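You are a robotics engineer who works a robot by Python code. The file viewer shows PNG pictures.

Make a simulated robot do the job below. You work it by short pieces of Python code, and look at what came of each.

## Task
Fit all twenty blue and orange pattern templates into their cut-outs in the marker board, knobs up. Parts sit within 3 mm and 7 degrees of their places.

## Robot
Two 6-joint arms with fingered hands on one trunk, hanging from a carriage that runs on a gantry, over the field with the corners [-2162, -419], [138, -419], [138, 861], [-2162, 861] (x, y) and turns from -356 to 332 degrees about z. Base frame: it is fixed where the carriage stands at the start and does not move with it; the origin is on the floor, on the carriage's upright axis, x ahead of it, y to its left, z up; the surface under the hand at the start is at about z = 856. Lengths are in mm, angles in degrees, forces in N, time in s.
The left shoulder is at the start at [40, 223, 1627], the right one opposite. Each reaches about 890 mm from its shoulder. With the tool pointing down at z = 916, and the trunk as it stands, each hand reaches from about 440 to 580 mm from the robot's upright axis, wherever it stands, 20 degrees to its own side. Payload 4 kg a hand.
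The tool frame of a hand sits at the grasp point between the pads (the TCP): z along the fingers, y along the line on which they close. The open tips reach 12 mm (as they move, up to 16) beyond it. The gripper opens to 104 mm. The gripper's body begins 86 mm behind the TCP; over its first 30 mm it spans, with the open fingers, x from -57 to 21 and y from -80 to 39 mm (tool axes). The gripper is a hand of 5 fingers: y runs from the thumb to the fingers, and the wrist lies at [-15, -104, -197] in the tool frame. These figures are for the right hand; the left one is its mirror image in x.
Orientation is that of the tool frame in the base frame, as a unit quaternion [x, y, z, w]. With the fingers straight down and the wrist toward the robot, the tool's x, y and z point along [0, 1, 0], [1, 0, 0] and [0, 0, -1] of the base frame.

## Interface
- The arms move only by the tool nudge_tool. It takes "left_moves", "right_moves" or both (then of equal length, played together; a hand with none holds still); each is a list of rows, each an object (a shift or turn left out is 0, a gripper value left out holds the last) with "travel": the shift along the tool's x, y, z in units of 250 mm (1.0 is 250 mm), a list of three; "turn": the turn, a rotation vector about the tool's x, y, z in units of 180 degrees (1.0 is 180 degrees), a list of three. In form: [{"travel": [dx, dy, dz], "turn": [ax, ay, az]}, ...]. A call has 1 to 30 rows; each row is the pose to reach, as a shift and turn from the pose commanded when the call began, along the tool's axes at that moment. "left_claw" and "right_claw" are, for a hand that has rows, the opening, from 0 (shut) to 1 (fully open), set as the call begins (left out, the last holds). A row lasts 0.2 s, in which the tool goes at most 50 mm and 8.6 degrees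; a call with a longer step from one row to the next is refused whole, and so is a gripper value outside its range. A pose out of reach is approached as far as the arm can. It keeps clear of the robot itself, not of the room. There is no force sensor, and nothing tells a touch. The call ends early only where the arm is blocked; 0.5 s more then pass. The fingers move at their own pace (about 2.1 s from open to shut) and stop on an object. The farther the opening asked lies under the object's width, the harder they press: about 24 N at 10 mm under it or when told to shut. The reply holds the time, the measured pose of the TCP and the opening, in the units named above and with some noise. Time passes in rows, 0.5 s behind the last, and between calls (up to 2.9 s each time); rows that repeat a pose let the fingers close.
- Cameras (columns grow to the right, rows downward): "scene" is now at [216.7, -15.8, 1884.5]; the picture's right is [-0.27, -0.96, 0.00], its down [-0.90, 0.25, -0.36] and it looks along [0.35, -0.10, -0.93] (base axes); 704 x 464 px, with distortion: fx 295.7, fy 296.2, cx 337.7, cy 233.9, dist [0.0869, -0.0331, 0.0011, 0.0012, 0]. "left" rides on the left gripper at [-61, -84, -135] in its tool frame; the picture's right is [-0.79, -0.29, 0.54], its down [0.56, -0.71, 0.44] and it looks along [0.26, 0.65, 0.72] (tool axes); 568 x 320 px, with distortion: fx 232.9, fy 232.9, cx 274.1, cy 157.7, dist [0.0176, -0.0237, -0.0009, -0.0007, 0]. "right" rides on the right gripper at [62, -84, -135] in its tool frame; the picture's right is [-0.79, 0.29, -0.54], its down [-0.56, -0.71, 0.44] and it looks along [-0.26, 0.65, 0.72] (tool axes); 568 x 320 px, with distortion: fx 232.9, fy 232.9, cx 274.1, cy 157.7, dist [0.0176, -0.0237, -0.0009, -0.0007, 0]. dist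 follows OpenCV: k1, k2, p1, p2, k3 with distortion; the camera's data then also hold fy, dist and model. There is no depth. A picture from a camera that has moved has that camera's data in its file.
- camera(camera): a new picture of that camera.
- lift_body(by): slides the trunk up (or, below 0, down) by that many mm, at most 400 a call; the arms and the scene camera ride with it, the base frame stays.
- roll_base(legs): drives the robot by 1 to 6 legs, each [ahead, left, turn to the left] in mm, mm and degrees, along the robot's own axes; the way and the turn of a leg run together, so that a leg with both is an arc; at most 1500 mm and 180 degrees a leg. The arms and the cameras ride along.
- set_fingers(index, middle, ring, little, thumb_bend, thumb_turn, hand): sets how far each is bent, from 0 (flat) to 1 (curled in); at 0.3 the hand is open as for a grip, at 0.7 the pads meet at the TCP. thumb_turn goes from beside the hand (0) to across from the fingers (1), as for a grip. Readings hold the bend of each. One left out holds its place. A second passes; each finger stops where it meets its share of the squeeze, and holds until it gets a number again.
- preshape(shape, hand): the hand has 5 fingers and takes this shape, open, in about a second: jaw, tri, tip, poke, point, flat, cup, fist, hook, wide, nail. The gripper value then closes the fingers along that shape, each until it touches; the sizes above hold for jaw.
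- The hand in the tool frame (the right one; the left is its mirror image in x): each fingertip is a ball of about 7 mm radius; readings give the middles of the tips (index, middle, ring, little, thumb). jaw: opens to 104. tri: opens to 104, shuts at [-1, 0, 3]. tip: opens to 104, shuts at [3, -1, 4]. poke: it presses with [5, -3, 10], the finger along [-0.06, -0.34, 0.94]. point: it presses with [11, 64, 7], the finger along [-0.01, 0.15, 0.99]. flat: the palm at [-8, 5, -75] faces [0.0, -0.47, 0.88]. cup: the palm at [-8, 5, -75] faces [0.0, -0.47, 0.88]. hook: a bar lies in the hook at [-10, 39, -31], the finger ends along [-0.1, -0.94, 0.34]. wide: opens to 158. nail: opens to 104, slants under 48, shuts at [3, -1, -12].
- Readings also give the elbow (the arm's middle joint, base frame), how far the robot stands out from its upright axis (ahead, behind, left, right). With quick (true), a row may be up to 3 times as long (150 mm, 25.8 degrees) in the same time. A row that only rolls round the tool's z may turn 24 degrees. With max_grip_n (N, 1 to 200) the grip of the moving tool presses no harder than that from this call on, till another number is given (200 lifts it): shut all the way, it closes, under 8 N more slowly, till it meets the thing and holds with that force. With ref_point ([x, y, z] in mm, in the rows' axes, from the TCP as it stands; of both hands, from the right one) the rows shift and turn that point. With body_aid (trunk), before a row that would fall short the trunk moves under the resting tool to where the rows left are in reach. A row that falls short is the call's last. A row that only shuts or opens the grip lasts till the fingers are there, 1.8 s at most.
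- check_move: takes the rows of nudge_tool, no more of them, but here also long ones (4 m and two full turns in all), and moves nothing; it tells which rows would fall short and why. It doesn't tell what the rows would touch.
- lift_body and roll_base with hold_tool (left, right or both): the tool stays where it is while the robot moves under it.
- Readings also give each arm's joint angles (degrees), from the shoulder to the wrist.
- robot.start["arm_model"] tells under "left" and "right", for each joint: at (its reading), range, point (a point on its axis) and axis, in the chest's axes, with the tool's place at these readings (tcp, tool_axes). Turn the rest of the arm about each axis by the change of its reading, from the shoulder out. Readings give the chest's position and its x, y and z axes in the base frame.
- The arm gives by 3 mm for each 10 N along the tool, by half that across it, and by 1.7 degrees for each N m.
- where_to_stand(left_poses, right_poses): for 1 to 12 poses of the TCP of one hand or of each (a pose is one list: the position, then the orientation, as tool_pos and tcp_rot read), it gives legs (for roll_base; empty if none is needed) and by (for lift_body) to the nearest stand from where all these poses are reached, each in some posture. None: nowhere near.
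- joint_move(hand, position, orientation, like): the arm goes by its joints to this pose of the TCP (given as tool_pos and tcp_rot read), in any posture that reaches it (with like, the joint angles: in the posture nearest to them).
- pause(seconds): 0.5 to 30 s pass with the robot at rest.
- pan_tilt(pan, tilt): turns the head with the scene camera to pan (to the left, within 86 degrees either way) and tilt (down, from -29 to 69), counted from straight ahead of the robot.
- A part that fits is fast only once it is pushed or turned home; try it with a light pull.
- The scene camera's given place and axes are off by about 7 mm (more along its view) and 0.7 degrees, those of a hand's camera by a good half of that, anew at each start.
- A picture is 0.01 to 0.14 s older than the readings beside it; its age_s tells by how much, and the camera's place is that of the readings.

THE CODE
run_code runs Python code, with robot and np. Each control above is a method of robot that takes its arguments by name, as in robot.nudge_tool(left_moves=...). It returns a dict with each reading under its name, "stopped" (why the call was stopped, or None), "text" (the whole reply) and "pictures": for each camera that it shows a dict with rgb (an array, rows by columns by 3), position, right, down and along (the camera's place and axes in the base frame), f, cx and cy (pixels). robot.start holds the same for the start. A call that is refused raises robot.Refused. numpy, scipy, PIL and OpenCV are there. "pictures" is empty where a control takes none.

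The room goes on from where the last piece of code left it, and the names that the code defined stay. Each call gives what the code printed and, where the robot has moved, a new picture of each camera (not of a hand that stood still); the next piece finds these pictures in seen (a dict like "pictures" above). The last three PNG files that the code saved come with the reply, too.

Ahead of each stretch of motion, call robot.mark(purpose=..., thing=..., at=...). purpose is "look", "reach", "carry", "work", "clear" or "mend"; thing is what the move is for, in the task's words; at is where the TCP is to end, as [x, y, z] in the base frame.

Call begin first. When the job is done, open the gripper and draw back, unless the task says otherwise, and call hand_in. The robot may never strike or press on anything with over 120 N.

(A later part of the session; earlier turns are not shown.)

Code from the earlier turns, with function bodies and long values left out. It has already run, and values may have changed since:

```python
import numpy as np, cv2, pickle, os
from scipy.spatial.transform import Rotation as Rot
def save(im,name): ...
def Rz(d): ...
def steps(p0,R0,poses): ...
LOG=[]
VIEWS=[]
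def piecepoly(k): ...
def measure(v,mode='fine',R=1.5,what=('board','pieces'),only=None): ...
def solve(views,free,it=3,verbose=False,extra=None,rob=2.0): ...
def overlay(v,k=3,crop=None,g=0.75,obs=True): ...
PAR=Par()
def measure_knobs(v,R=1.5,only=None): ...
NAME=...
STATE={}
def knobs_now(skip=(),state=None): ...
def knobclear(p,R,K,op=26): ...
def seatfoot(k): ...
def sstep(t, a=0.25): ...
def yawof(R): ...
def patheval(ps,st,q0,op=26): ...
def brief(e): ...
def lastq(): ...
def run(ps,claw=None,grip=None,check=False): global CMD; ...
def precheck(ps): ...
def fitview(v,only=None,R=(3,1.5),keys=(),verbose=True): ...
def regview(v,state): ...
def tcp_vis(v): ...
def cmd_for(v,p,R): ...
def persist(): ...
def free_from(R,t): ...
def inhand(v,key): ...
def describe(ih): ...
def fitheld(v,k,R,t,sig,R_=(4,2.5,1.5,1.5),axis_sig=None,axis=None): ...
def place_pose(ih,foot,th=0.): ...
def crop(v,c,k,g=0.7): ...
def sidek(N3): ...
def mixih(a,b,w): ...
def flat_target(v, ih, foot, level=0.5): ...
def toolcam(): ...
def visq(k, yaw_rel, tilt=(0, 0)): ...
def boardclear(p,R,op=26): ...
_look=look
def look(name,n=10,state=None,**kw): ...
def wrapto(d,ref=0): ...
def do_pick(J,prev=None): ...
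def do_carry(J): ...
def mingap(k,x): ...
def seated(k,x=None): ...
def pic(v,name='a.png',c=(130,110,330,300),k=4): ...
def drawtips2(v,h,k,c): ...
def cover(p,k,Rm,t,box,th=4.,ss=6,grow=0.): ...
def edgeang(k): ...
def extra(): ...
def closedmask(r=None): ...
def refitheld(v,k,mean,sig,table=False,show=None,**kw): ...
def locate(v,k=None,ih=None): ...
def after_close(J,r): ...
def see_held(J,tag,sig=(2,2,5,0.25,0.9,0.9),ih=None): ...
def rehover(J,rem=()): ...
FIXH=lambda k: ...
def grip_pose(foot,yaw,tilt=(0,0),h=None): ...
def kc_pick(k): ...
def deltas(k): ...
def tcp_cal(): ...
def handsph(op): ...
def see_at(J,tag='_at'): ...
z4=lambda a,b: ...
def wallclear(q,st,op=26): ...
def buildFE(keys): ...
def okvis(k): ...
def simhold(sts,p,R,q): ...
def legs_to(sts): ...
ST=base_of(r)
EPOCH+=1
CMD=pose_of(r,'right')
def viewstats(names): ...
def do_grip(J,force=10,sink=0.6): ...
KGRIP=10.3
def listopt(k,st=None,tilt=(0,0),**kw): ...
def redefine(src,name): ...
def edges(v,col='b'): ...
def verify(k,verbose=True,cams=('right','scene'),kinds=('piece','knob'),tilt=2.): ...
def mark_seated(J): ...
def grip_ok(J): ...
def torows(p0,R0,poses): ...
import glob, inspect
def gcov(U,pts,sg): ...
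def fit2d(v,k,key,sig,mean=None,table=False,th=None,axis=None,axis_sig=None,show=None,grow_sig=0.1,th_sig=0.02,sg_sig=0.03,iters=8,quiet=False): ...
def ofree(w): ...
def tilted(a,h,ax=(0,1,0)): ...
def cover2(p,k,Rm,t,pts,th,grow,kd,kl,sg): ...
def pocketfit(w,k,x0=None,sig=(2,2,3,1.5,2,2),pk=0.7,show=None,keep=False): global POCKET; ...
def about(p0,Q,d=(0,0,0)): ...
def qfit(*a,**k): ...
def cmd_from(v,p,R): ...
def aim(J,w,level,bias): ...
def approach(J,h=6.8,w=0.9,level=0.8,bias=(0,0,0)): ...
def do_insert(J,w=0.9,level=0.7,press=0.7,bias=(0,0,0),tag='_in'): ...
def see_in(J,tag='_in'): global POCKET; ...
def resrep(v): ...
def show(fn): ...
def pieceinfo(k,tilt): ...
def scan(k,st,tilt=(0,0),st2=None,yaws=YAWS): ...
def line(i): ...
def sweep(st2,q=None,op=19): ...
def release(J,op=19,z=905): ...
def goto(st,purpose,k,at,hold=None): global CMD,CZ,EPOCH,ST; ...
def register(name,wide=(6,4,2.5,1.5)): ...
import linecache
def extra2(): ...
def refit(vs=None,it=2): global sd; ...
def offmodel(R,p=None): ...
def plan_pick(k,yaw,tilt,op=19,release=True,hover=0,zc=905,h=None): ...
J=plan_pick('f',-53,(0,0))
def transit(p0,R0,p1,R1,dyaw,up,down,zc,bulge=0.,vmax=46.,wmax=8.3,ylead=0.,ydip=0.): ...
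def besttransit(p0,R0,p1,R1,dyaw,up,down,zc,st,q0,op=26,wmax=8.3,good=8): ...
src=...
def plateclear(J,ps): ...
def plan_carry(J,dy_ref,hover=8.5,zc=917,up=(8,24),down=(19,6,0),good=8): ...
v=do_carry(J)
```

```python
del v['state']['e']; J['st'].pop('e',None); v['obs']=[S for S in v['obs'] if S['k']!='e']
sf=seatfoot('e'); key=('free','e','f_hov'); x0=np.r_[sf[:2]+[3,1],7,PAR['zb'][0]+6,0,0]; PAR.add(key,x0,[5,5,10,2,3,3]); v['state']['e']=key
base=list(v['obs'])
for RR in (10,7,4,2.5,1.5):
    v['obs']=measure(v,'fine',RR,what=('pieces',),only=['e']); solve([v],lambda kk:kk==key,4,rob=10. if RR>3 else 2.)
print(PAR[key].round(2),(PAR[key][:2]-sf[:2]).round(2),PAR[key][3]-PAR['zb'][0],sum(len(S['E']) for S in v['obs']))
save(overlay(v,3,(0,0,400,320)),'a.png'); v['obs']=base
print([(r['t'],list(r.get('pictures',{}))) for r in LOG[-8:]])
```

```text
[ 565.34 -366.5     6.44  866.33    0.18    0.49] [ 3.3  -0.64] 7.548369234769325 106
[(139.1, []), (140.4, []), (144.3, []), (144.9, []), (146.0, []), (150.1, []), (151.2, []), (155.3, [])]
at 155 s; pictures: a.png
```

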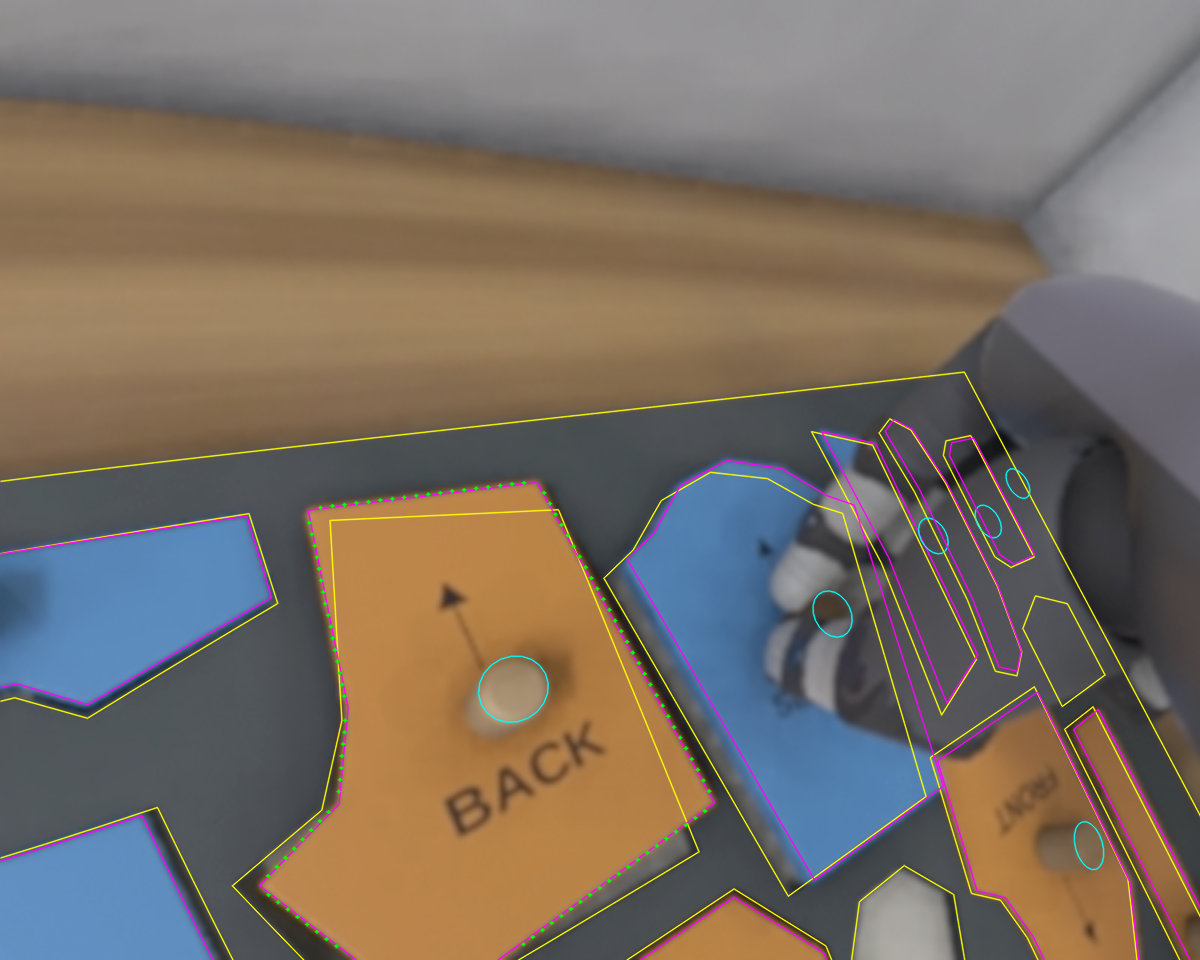

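```python
import os
print(sorted(os.listdir('.'))[:60],os.getcwd())
print(sorted(os.listdir('/workdir'))[:30]); print(list(seen), list(seen['scene']) if 'scene' in seen else None)
```

```text
['.link', '.mark', '.new', '.shown', 'a.png', 'b.png', 'c.png', 'lib.py', 'lib10.py', 'lib11.py', 'lib12.py', 'lib13.py', 'lib14.py', 'lib15.py', 'lib2.py', 'lib3.py', 'lib4.py', 'lib5.py', 'lib6.py', 'lib7.py', 'lib8.py', 'lib9.py', 'now.json', 'pics', 'printed.txt', 'state.pkl', 'views.pkl'] /workdir/runs/start0
['pics', 'runs']
['scene', 'right', 'left'] ['position', 'right', 'down', 'along', 'f', 'cx', 'cy', 'fy', 'dist', 'model', 'age_s', 'rgb']
at 155 s; pictures: none, as the robot has not moved
```

```python
fs=sorted(glob.glob('pics/*'),key=os.path.getmtime); print(len(fs),fs[-14:])
```

```text
1670 ['pics/505_right.json', 'pics/534_right.json', 'pics/488_right.png', 'pics/092_scene.json', 'pics/045_right.png', 'pics/212_right.png', 'pics/069_right.png', 'pics/729_right.json', 'pics/636_right.png', 'pics/544_right.json', 'pics/604_right.png', 'pics/017_right.png', 'pics/719_right.png', 'pics/439_right.json']
at 155 s; pictures: none, as the robot has not moved
```

```python
from PIL import Image
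fs=sorted(glob.glob('pics/*_scene.png')); print(fs[-8:])
ims=[np.array(Image.open(f).convert('RGB')) for f in fs[-5:]]
save(np.hstack([cv2.resize(im[335:395,585:645],None,fx=6,fy=6,interpolation=cv2.INTER_CUBIC) for im in ims]),'a.png')
```

```text
['pics/719_scene.png', 'pics/732_scene.png', 'pics/744_scene.png', 'pics/756_scene.png', 'pics/769_scene.png', 'pics/781_scene.png', 'pics/783_scene.png', 'pics/796_scene.png']
at 155 s; pictures: a.png
```

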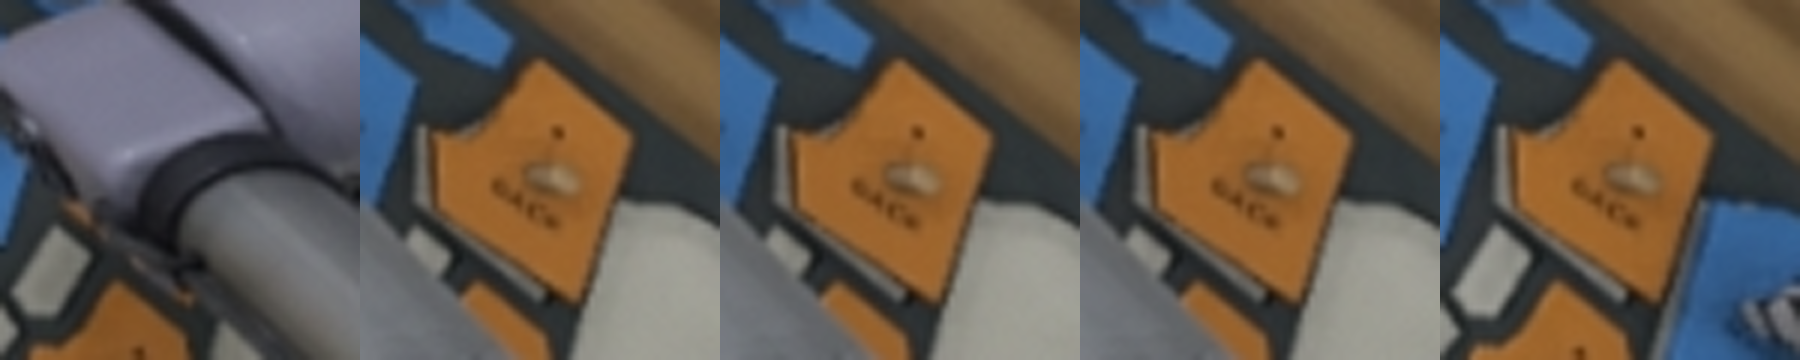

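```python
s=open('/workdir/runs/start0/lib15.py').read()
s=s.replace("if release: ps=[(CMD[0]+[0,0,1.5],CMD[1])]+ps","if release: ps=[CMD]+ps").replace("rows=[(p+[0,0,1.5],R),(p+[0,0,10],R)","rows=[(p,R),(p+[0,0,10],R)")
open('/workdir/runs/start0/lib15.py','w').write(s); exec(s)
KE=('free','e','f_hov'); XE=PAR[KE].copy(); del v['state']['e']; STATE['e']=KE
print(locate(v,'f',J['ih'])); t,R=tcp_vis(v); J['key']=refitheld(v,'f',free_from(R@J['ih'][1],t+R@J['ih'][0]),[2,2,5,0.25,0.9,0.9]); J['ih']=inhand(v,J['key'])
v=approach(J,h=7.2,w=1.0,level=0.9)
save(overlay(v,3,(0,0,400,320)),'a.png')
```

```text
(181, 0.11)
fit2d f [ 556.12 -437.92   -0.55  867.53    2.37    1.26] grow,kd,kl,th,sg [0.31 0.27 0.81 4.7  1.53] sd [0.05 0.15 0.11 0.2  0.2  0.15] px 2421 rms 1.62 
   foot [-2.8  -0.38 12.81] axis@tips [-2.89 -0.  ] tilt(x,y) [-0.62  2.44] spin 41.70
correction [-1.25  1.39 -7.01] [-2.13 -1.15  0.55]
tips [[5.9, 8.2, 3.8], [-9.4, 8.2, 4.2], [0.2, -10.3, 1.9]]
f_hov2 t 156.0 tcp [ 557.26 -434.69  881.87] yaw -48.35 err [-0.35 -0.37 -0.01] [0.42 0.2  0.1 ] read-cam [ 1.5  1.7 -0.7] open 3.7 cz 1489.9
located (188, 0.13)
fit2d f [ 554.95 -436.33    0.12  868.92    0.42    0.14] grow,kd,kl,th,sg [0.35 0.28 0.73 4.7  1.53] sd [0.05 0.16 0.12 0.19 0.21 0.15] px 2439 rms 2.25 
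   foot [-2.87 -0.31 12.99] axis@tips [-2.96  0.05] tilt(x,y) [-0.6  2.3] spin 41.54
   was foot [-2.92 -1.74 13.31] axis@tips [-2.94 -1.71] tilt(x,y) [-0.17  0.16] spin 40.98
   off seat: xy [-0.19  0.7 ] spin 0.12 height 8.38 tilt [0.4 0.1] | vis-cmd [-0.52  0.04  0.01]
   off seat: xy [-0.19  0.7 ] spin 0.12 height 8.38 tilt [0.4 0.1] mad 0.11 zs-zb [1.75673056]
at 156 s; pictures: scene, b.png, a.png
```

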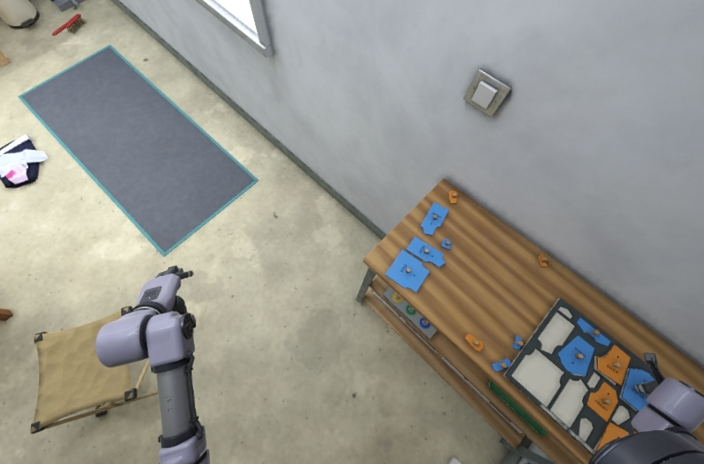

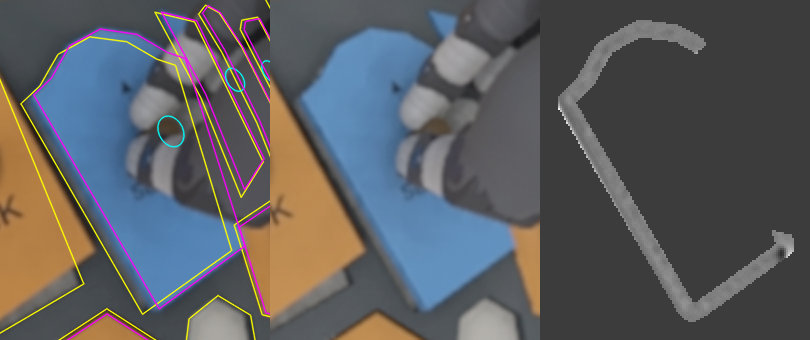

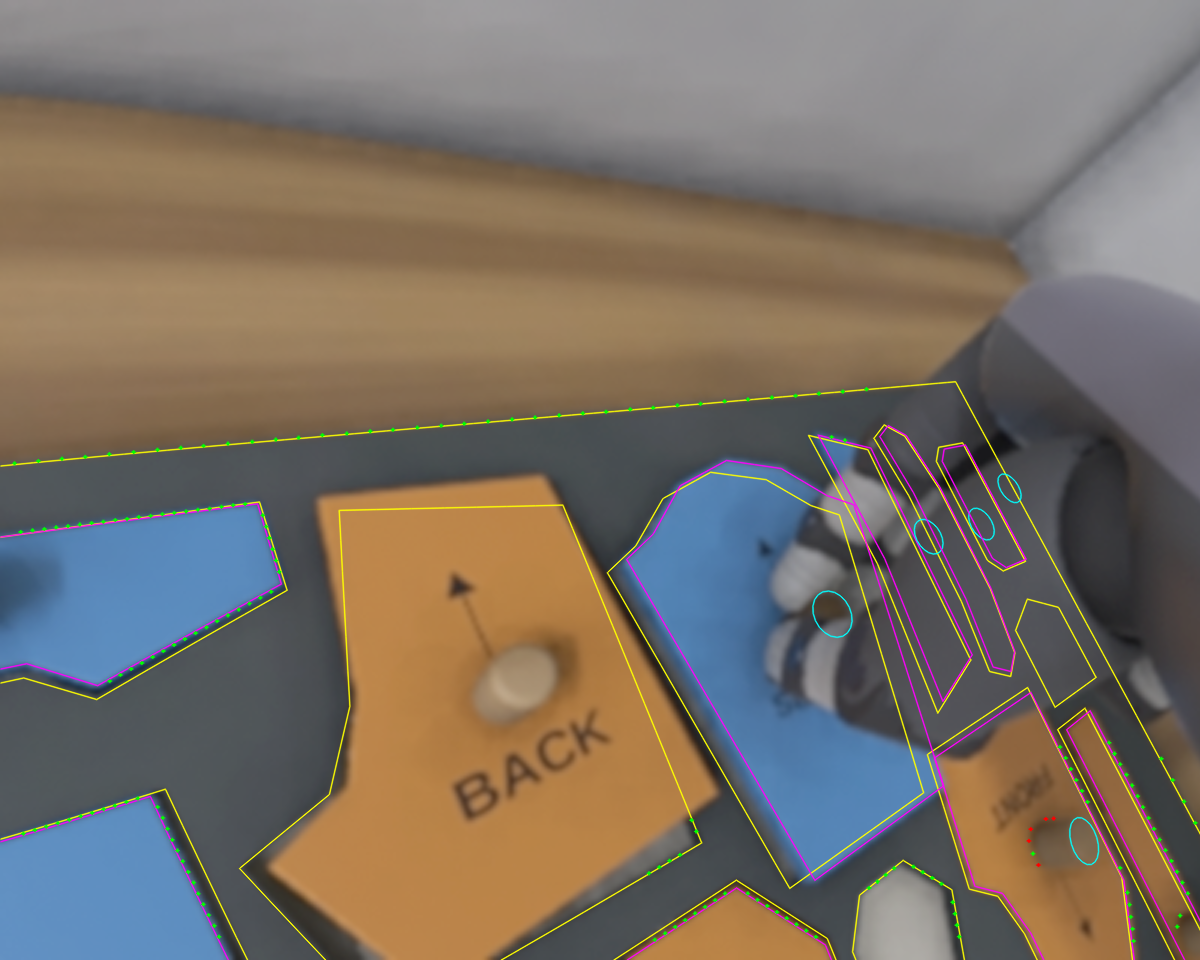

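```python
v=do_insert(J,w=1.0,level=0.7,press=0.6)
save(overlay(v,3,(0,0,400,320)),'a.png')
```

```text
correction [ 0.18 -0.64 -8.39] [-0.29 -0.09 -0.12]
tips [[6.0, 6.6, 3.9], [-9.4, 8.2, 4.2], [0.2, -10.3, 1.9]]
f_in t 157.1 tcp [ 558.69 -435.67  875.28] yaw -48.37 err [ 0.91 -0.72  2.4 ] [ 0.37 -0.04  0.2 ] read-cam [-0.3  2.1 -0.7] open 3.7 cz 1490.0
(186, 0.12) hand over target [ 0.15 -0.27  0.62]
f_in f xy [-0.17  2.25] spin 1.43 top 4.36 tilt [-0.7 -0.9] corners 3.3..5.3 gap -1.94 sd [0.1 0.2 0.1 0.2 0.3 0.2] grow -0.23 rms 5.19 
   foot [-1.48 -2.37 10.91] axis@tips [-1.55 -2.22] tilt(x,y) [-0.61  1.22] spin 40.23
at 157 s; pictures: scene, right, b.png, a.png
```

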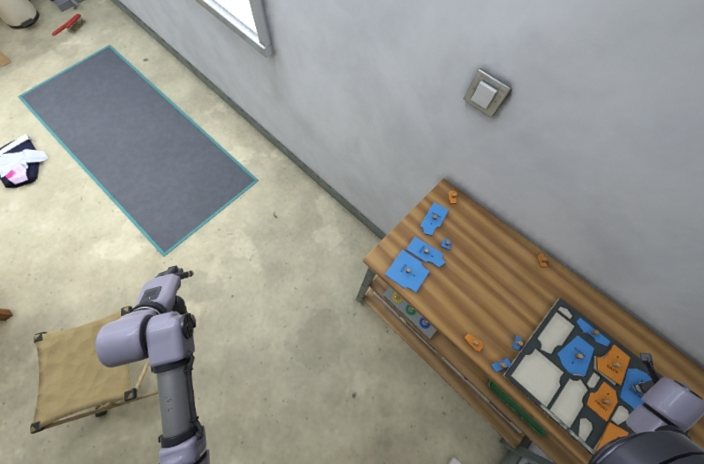

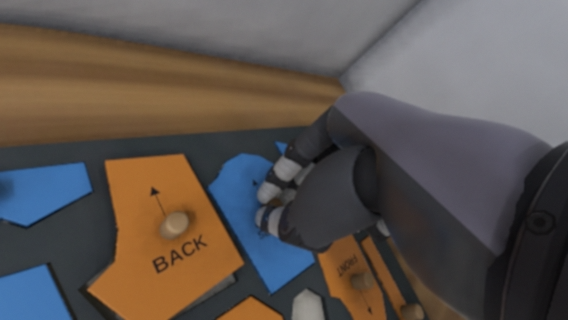

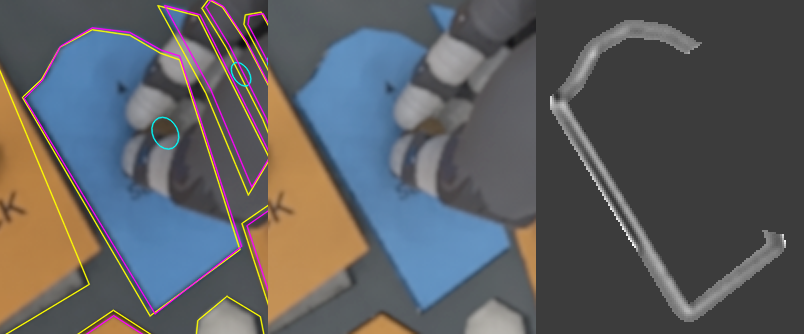

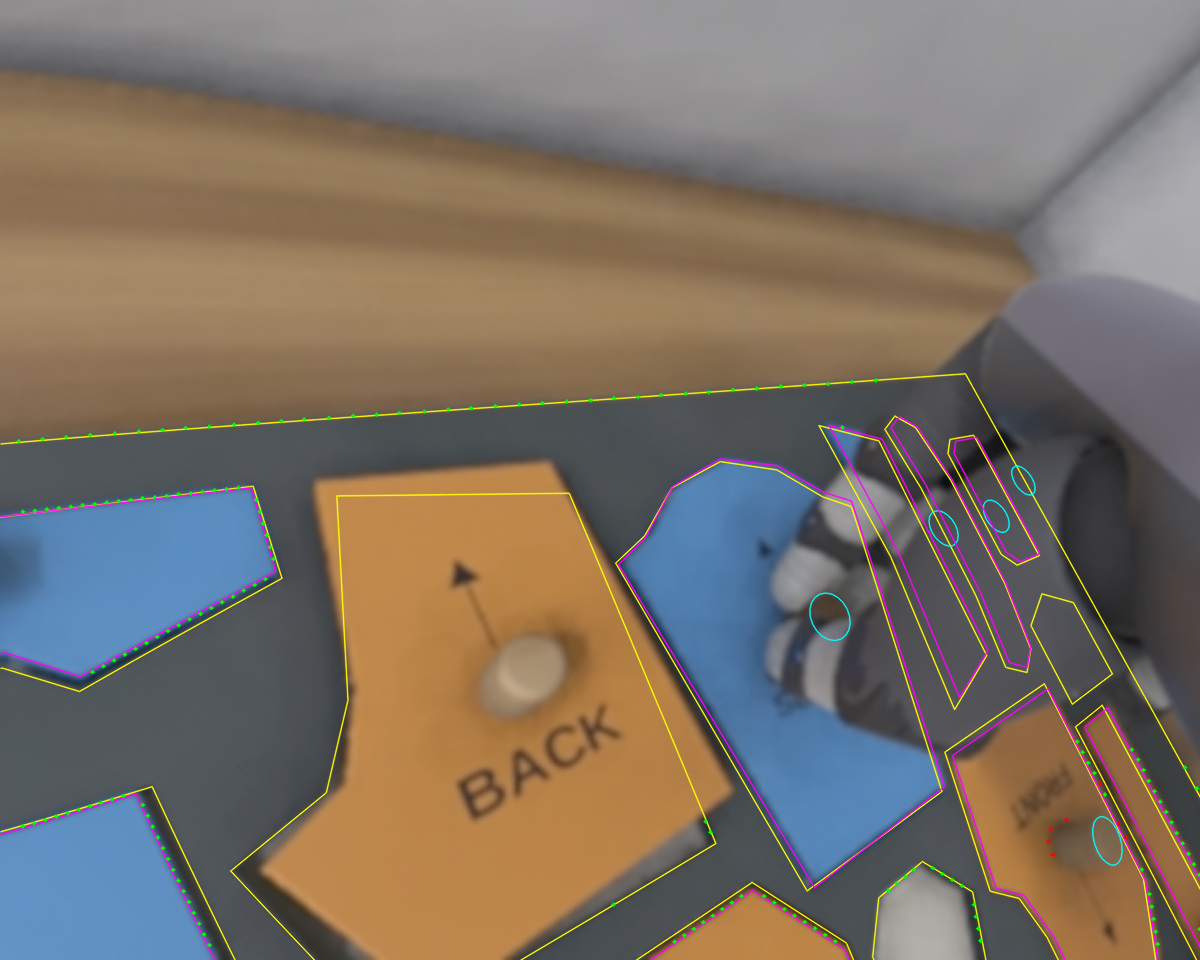

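```python
s=open('/workdir/runs/start0/lib15.py').read()
s=s.replace("if j!=k and COL[j]==COL[k]:","if j!=k:")
open('/workdir/runs/start0/lib15.py','w').write(s); exec(s)
v['state']['e']=KE
t,R=tcp_vis(v); m=free_from(R@J['ih'][1],t+R@J['ih'][0])
J['x']=pocketfit(v,'f',m,sig=(2,2,3,0.5,1.5,1.5),pk=0.3,show='b.png',keep=True); print(describe(inhand(v,('free','f',v['name']))))
key=('free','e',v['name']); PAR.add(key,XE,[3,3,5,1,1,1]); v['state']['e']=key; m=XE.copy(); m[3]=PAR['zb'][0]+6.5; m[4:]=0
fit2d(v,'e',key,[3,3,5,1.0,0.7,0.7],m,quiet=True,show='a.png',th=6); print(PAR[key][:2]-seatfoot('e')[:2],PAR[key][3]-PAR['zb'][0]); del v['state']['e']; KE2=key
```

```text
f_in f xy [ 0.22 -0.11] spin 0.46 top 2.47 tilt [ 0.2 -0.1] corners 2.3..2.7 gap 0.78 sd [0.1 0.2 0.1 0.2 0.3 0.2] grow 0.33 rms 0.97 
foot [-2.75 -0.42 12.88] axis@tips [-2.84 -0.04] tilt(x,y) [-0.61  2.46] spin 41.17
fit2d e [ 565.31 -366.74    6.45  866.22    0.2     0.19] grow,kd,kl,th,sg [0.26 0.27 0.72 6.   1.53] sd [0.02 0.07 0.04 0.24 0.19 0.16] px 3966 rms 1.33 
[ 3.27684883 -0.81695027] 7.443423701446136
at 157 s; pictures: b.png, a.png
```

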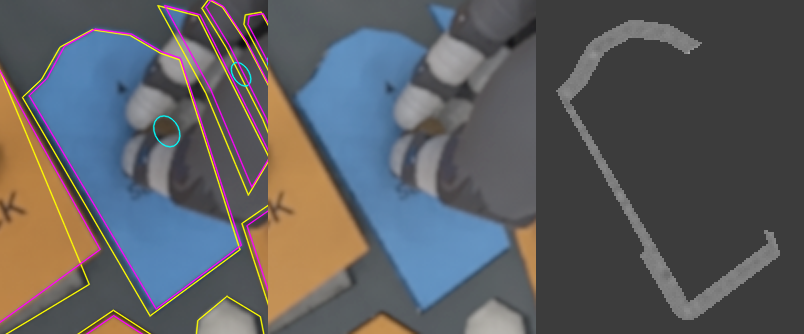

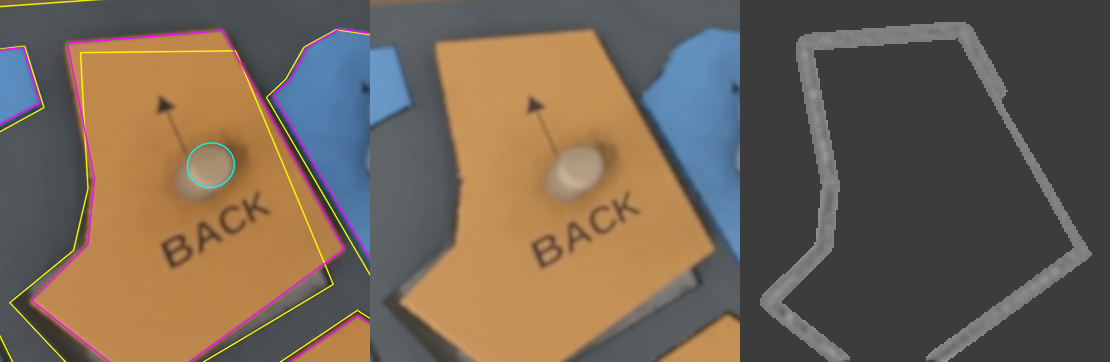

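```python
mark_seated(J); STATE['e']=KE2
src='''
def do_pick(J,prev=None,purpose='reach'):
    k=J['k']; ps=J['ps']; precheck(ps); assert J['e']['score']>0
    robot.mark(purpose=purpose,thing=NAME[k]+' template',at=[float(x) for x in J['pg'].round()])
    run(ps,claw=J['op']/104.)
    return see_at(J)
def approach(J,h=7.8,w=1.0,level=0.85,bias=(0,0,0)):
    pc,Rc,h0=aim(J,w,level,bias); J['na']=J.get('na',1)+1
    r=run([(pc+[0,0,max(h0-0.5,h+0.5)],Rc),(pc+[0,0,h],Rc)]); print('tips',np.array(r['right_fingertips'])[[0,1,4]].tolist())
    v=see_held(J,'_hov%d'%J['na'],ih=mixih(J['ih0'],J['ih'],0.8)); rehover(J); return v
def do_insert(J,w=0.9,level=0.7,press=0.5,bias=(0,0,0),tag='_in'):
    pc,Rc,h0=aim(J,w,level,bias)
    r=run([(pc+[0,0,max(h0-0.5,6.8)],Rc),(pc+[0,0,5.0],Rc),(pc+[0,0,2.4],Rc),(pc+[0,0,-press],Rc)]); print('tips',np.array(r['right_fingertips'])[[0,1,4]].tolist())
    return see_in(J,tag)
'''
open('/workdir/runs/start0/lib15.py','a').write(src); exec(src)
for w in VIEWS:   # keep the first attempt's views apart from the second's
    pass
J=plan_pick('e',-66,(0,0),op=20,zc=902); print([p.round() for p,R in J['ps']])
c=see_at.__code__; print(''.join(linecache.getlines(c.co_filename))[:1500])
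```

```text
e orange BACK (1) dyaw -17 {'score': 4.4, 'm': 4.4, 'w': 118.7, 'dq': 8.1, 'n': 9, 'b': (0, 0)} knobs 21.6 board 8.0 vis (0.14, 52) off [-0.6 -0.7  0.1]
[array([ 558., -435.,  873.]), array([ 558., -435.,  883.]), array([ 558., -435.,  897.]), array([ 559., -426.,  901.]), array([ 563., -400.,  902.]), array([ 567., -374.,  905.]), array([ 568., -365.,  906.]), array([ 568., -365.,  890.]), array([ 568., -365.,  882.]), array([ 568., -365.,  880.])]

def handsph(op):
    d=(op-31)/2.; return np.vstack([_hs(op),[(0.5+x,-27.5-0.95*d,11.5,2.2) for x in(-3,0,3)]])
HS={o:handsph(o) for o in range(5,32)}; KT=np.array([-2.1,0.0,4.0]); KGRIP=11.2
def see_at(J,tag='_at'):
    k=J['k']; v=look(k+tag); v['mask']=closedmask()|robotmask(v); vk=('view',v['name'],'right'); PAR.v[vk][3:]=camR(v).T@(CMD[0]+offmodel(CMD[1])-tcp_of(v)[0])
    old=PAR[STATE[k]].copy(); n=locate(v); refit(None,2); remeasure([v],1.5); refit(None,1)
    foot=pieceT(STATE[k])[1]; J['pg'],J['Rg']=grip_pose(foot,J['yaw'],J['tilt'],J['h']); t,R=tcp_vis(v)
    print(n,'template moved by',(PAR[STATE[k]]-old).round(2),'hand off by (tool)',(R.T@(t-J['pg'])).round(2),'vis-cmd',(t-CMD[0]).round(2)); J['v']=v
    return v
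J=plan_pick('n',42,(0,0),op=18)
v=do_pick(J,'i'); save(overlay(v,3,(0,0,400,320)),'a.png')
at 157 s; pictures: none, as the robot has not moved
```

```python
src='''
def look(name,n=10,state=None,**kw):
    while any(w['name']==name for w in VIEWS): name+='x'
    v=_look(name,n,state,cmd=(CMD[0].copy(),CMD[1].copy()),epoch=EPOCH,**kw); return v
'''
open('/workdir/runs/start0/lib15.py','a').write(src); exec(src)
print(KGRIP)
J=plan_pick('e',-66,(0,0),op=20,zc=902,h=10.6); del J['ps'][-4]
ps=J['ps']; ps[-4]=(np.r_[ps[-4][0][:2],902.],ps[-4][1]); ps.insert(-3,(ps[-1][0]+[0,0,19],ps[-1][1])); print([p.round() for p,R in ps],steps(*CMD,ps).max(0))
v=do_pick(J,'f',purpose='mend')
save(overlay(v,3,(0,0,400,320)),'a.png')
```

```text
10.3
e orange BACK (1) dyaw -17 {'score': 4.4, 'm': 4.4, 'w': 118.7, 'dq': 8.1, 'n': 9, 'b': (0, 0)} knobs 21.6 board 8.3 vis (0.14, 52) off [-0.6 -0.7  0.1]
[array([ 558., -435.,  873.]), array([ 558., -435.,  883.]), array([ 558., -435.,  897.]), array([ 559., -426.,  901.]), array([ 563., -400.,  902.]), array([ 567., -374.,  902.]), array([ 568., -365.,  900.]), array([ 568., -365.,  891.]), array([ 568., -365.,  883.]), array([ 568., -365.,  881.])] [26.45832689  6.61507024]
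e_atx t 160.4 tcp [ 567.17 -362.96  879.41] yaw -65.70 err [-0.66  2.2  -1.26] [0.11 0.2  0.3 ] read-cam [ 0.9 -1.   0.9] open 20.9 cz 1489.9
(295, 0.16) template moved by [0. 0. 0. 0. 0. 0.] hand off by (tool) [ 0.5  -0.72  0.39] vis-cmd [-0.44  0.15 -0.25]
at 160 s; pictures: scene, right, a.png
```

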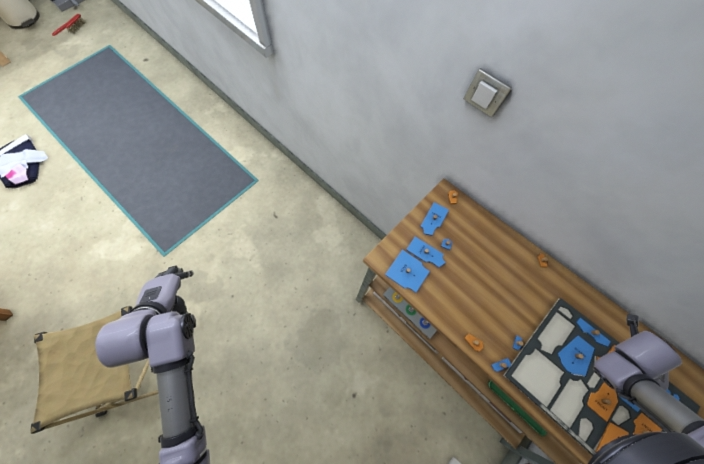

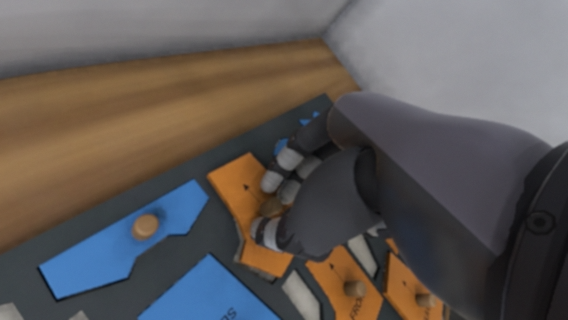

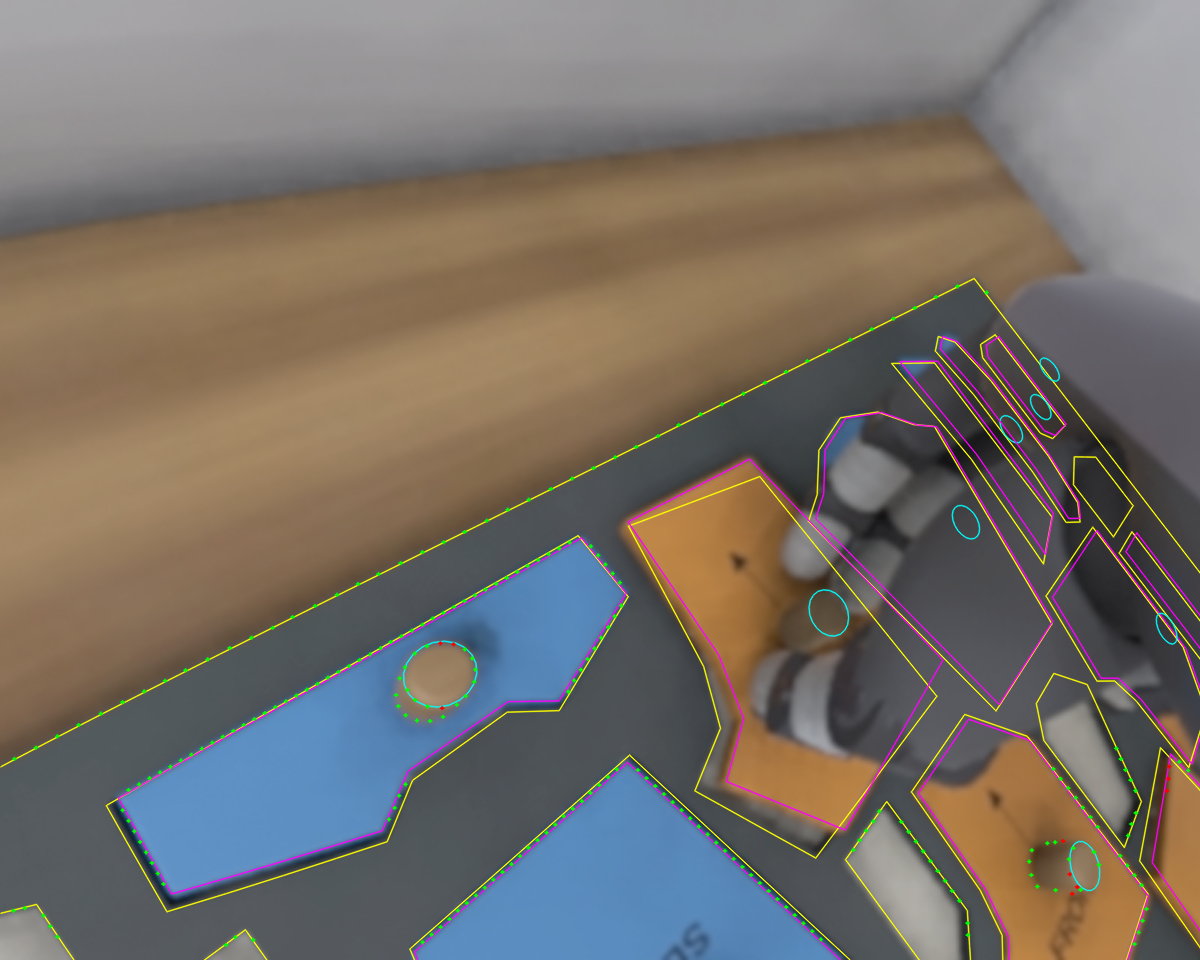

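```python
save(np.hstack([overlay(v,6,(360,220,480,320)),crop(v,(360,220,480,320),6,0.6)]),'a.png')
```

```text
at 160 s; pictures: a.png
```

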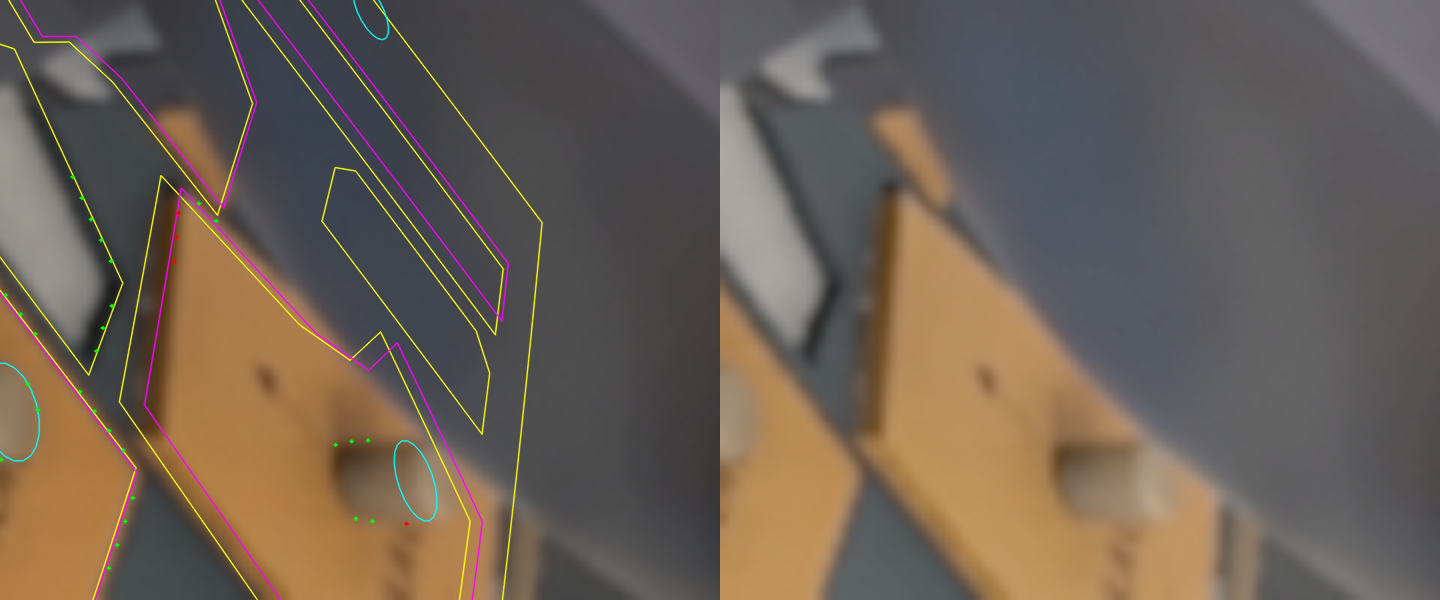

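```python
KS_=('free','s','loose'); sf=seatfoot('s'); PAR.add(KS_,np.r_[sf[:2],4,PAR['zb'][0]+5,0,0],[4,4,8,2,3,3]); STATE['s']=KS_
vs=[w for w in VIEWS if w.get('epoch')==EPOCH]
for w in vs:
    w['state']['s']=KS_; w['obs']=[S for S in w['obs'] if not(S['k']=='s')]
keep={w['name']:list(w['obs']) for w in vs}
for RR in (6,4,2.5,1.5):
    for w in vs: w['obs']=measure(w,'fine',RR,what=('pieces',),only=['s'])+(measure_knobs(w,max(RR,2),['s']) if RR<5 else [])
    sd_=solve([w for w in vs if w['obs']],lambda kk:kk==KS_,4,rob=10. if RR>3 else 2.)
print({w['name']:sum(len(S['T']) for S in w['obs']) for w in vs}); x=PAR[KS_]; print((x[:2]-sf[:2]).round(2),x[2].round(2),(x[3]-PAR['zb']).round(2),x[4:].round(2),sd_[KS_].round(2))
save(np.hstack([overlay(v,6,(360,220,480,320)),crop(v,(360,220,480,320),6,0.6)]),'c.png')
for w in vs: w['obs']=keep[w['name']]
refit(None,1)
v=do_grip(J,sink=0.3); grip_ok(J)
save(overlay(v,3,(0,0,400,320)),'a.png')
```

```text
{'B0': 0, 'e_at': 0, 'e_grip': 0, 'e_hov': 22, 'e_hov2': 7, 'e_in': 4, 'f_at': 0, 'f_grip': 0, 'f_hov': 0, 'f_hov2': 0, 'f_in': 0, 'e_atx': 31}
[-0.62  0.  ] 5.57 [6.01] [0.17 0.41] [0.67 0.58 0.22 0.52 0.21 0.15]
tips [[5.3, 10.2, 3.2], [-9.9, 8.2, 4.6], [-0.1, -9.5, 2.5]] open 4.9
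e_gripx t 162.5 tcp [ 565.61 -365.97  880.25] yaw -65.71 err [-2.07  0.06 -0.43] [0.11 0.26 0.29] read-cam [ 1.9  1.1 -0.2] open 4.9 cz 1489.9
located (280, 0.12)
held e [ 565.87 -367.19    5.43  866.56    0.93    1.12] sd [0.04 0.07 0.09 0.09 0.17 0.16] n 52 rms 0.18 | scene n 281 mad 0.12 
   foot [-1.16  0.8  14.08] axis@tips [-1.08  1.  ] tilt(x,y) [0.43 1.16] spin 18.84
fit2d e [ 565.75 -367.28    5.57  866.44    1.32    0.63] grow,kd,kl,th,sg [0.44 0.21 0.77 4.7  1.5 ] sd [0.05 0.13 0.11 0.17 0.23 0.21] px 2203 rms 2.98 
   foot [-1.3   0.84 14.2 ] axis@tips [-1.33  1.08] tilt(x,y) [-0.18  1.31] spin 18.70
   shift on closing [ 0.45 -0.55] spin -0.9 vis-cmd [-1.02  0.04 -0.04]
at 162 s; pictures: scene, right, c.png, b.png, a.png
```

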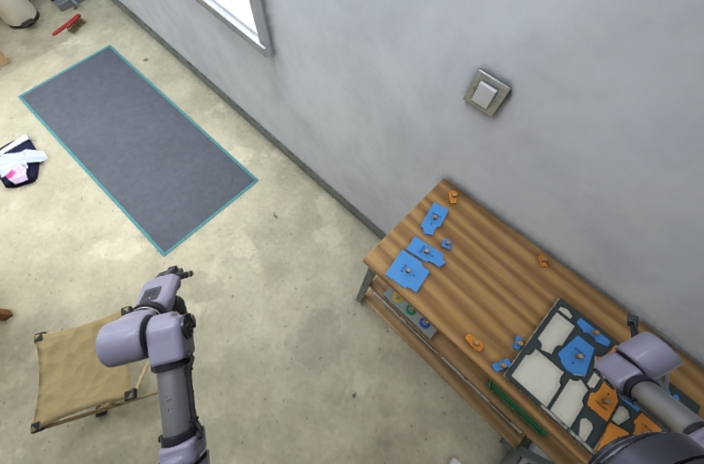

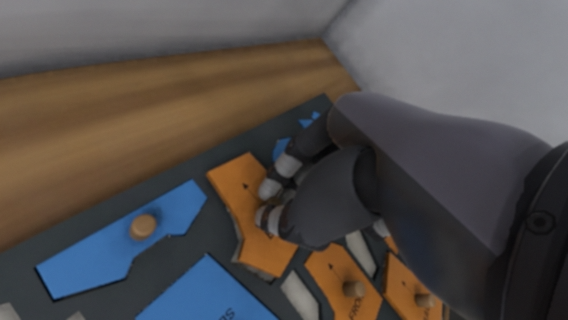

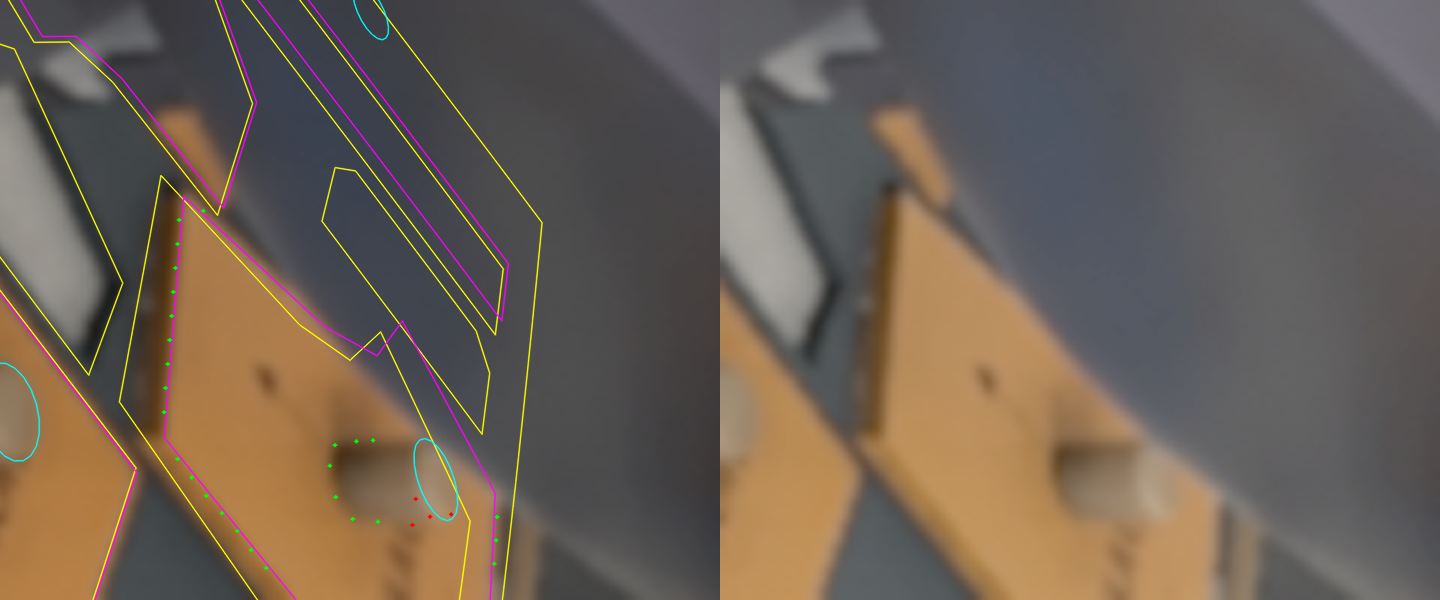

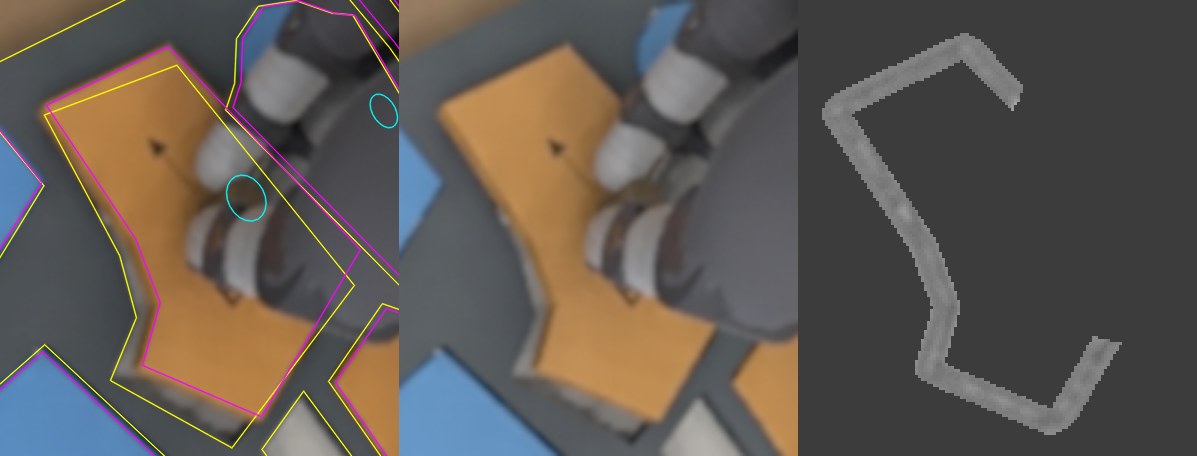

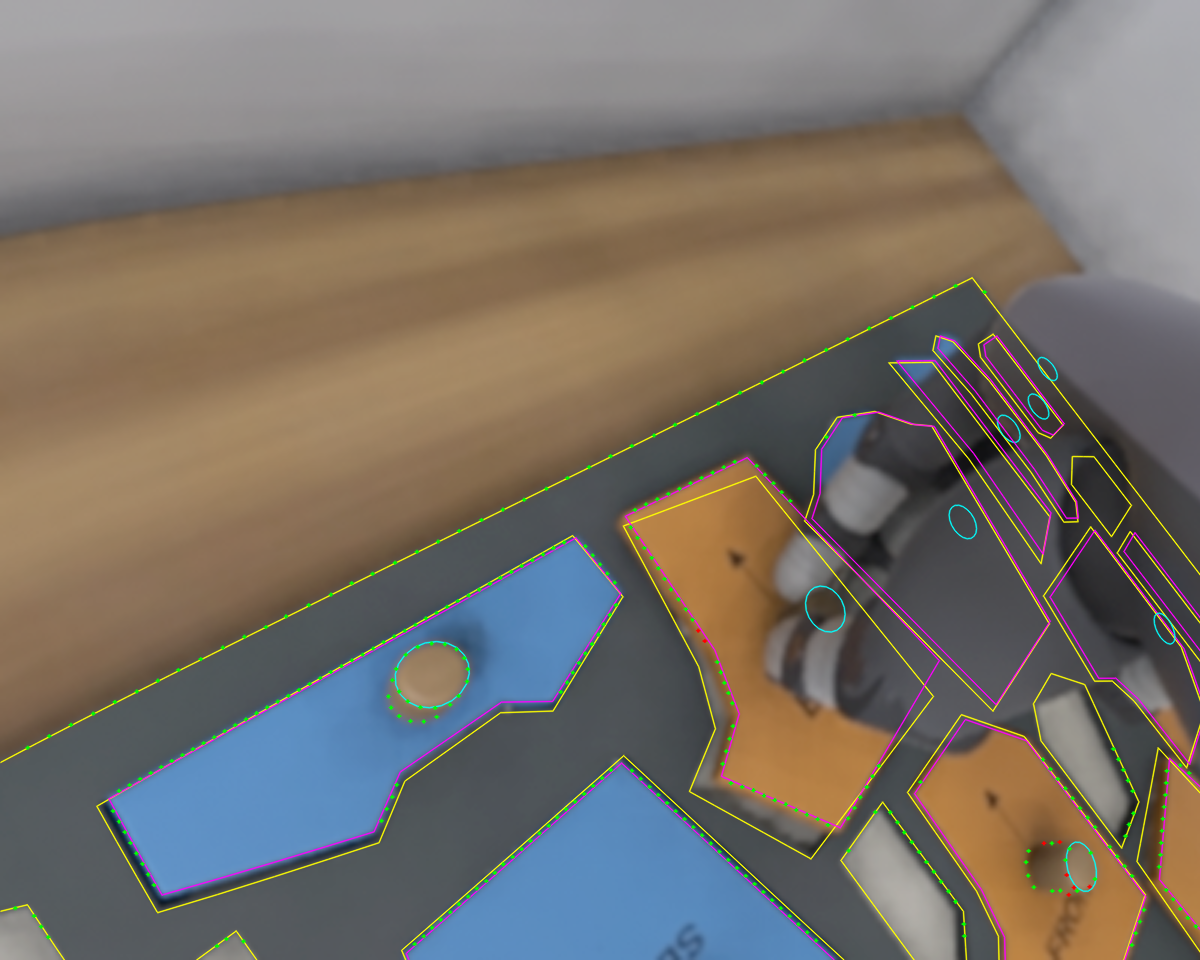

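```python
def relift(J,h=8.3,level=0.4):
    J['v']=J['vg']; J['ih']=J['ih0']; pc,Rc,h0=aim(J,1.0,level,(0,0,0))
    robot.mark(purpose='mend',thing=NAME[J['k']]+' template',at=[float(x) for x in J['pt'].round()])
    r=run([(CMD[0]+[0,0,4.5],CMD[1]),(pc+[0,0,h0+4.5],Rc),(pc+[0,0,h],Rc)]); print('tips',np.array(r['right_fingertips'])[[0,1,4]].tolist())
    v=see_held(J,'_hov'); rehover(J); return v
v=relift(J)
save(overlay(v,3,(0,0,400,320)),'a.png')
```

```text
correction [-3.62  1.42 -5.92] [-0.58 -0.15 -5.57]
tips [[5.3, 10.2, 3.2], [-9.9, 8.2, 4.6], [-0.1, -9.5, 2.5]]
e_hovx t 163.5 tcp [ 563.42 -363.47  881.31] yaw -71.53 err [-0.64  1.13 -1.75] [0.26 0.14 0.04] read-cam [ 1.2 -0.7  2.4] open 4.1 cz 1489.9
located (273, 0.11)
fit2d e [ 562.71 -366.25   -0.41  869.09    1.05   -1.04] grow,kd,kl,th,sg [0.37 0.32 0.83 4.7  1.56] sd [0.06 0.15 0.15 0.2  0.3  0.28] px 2115 rms 1.47 
   foot [-1.01  0.97 13.94] axis@tips [-1.26  1.15] tilt(x,y) [-1.45  1.04] spin 18.90
   was foot [-1.3   0.84 14.2 ] axis@tips [-1.33  1.08] tilt(x,y) [-0.18  1.31] spin 18.70
   off seat: xy [ 0.67 -0.35] spin -0.41 height 8.60 tilt [ 1. -1.] | vis-cmd [-0.7  -0.31 -0.04]
   off seat: xy [ 0.67 -0.34] spin -0.41 height 8.61 tilt [ 1. -1.] mad 0.10 zs-zb [1.75268073]
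at 163 s; pictures: scene, right, b.png, a.png
```

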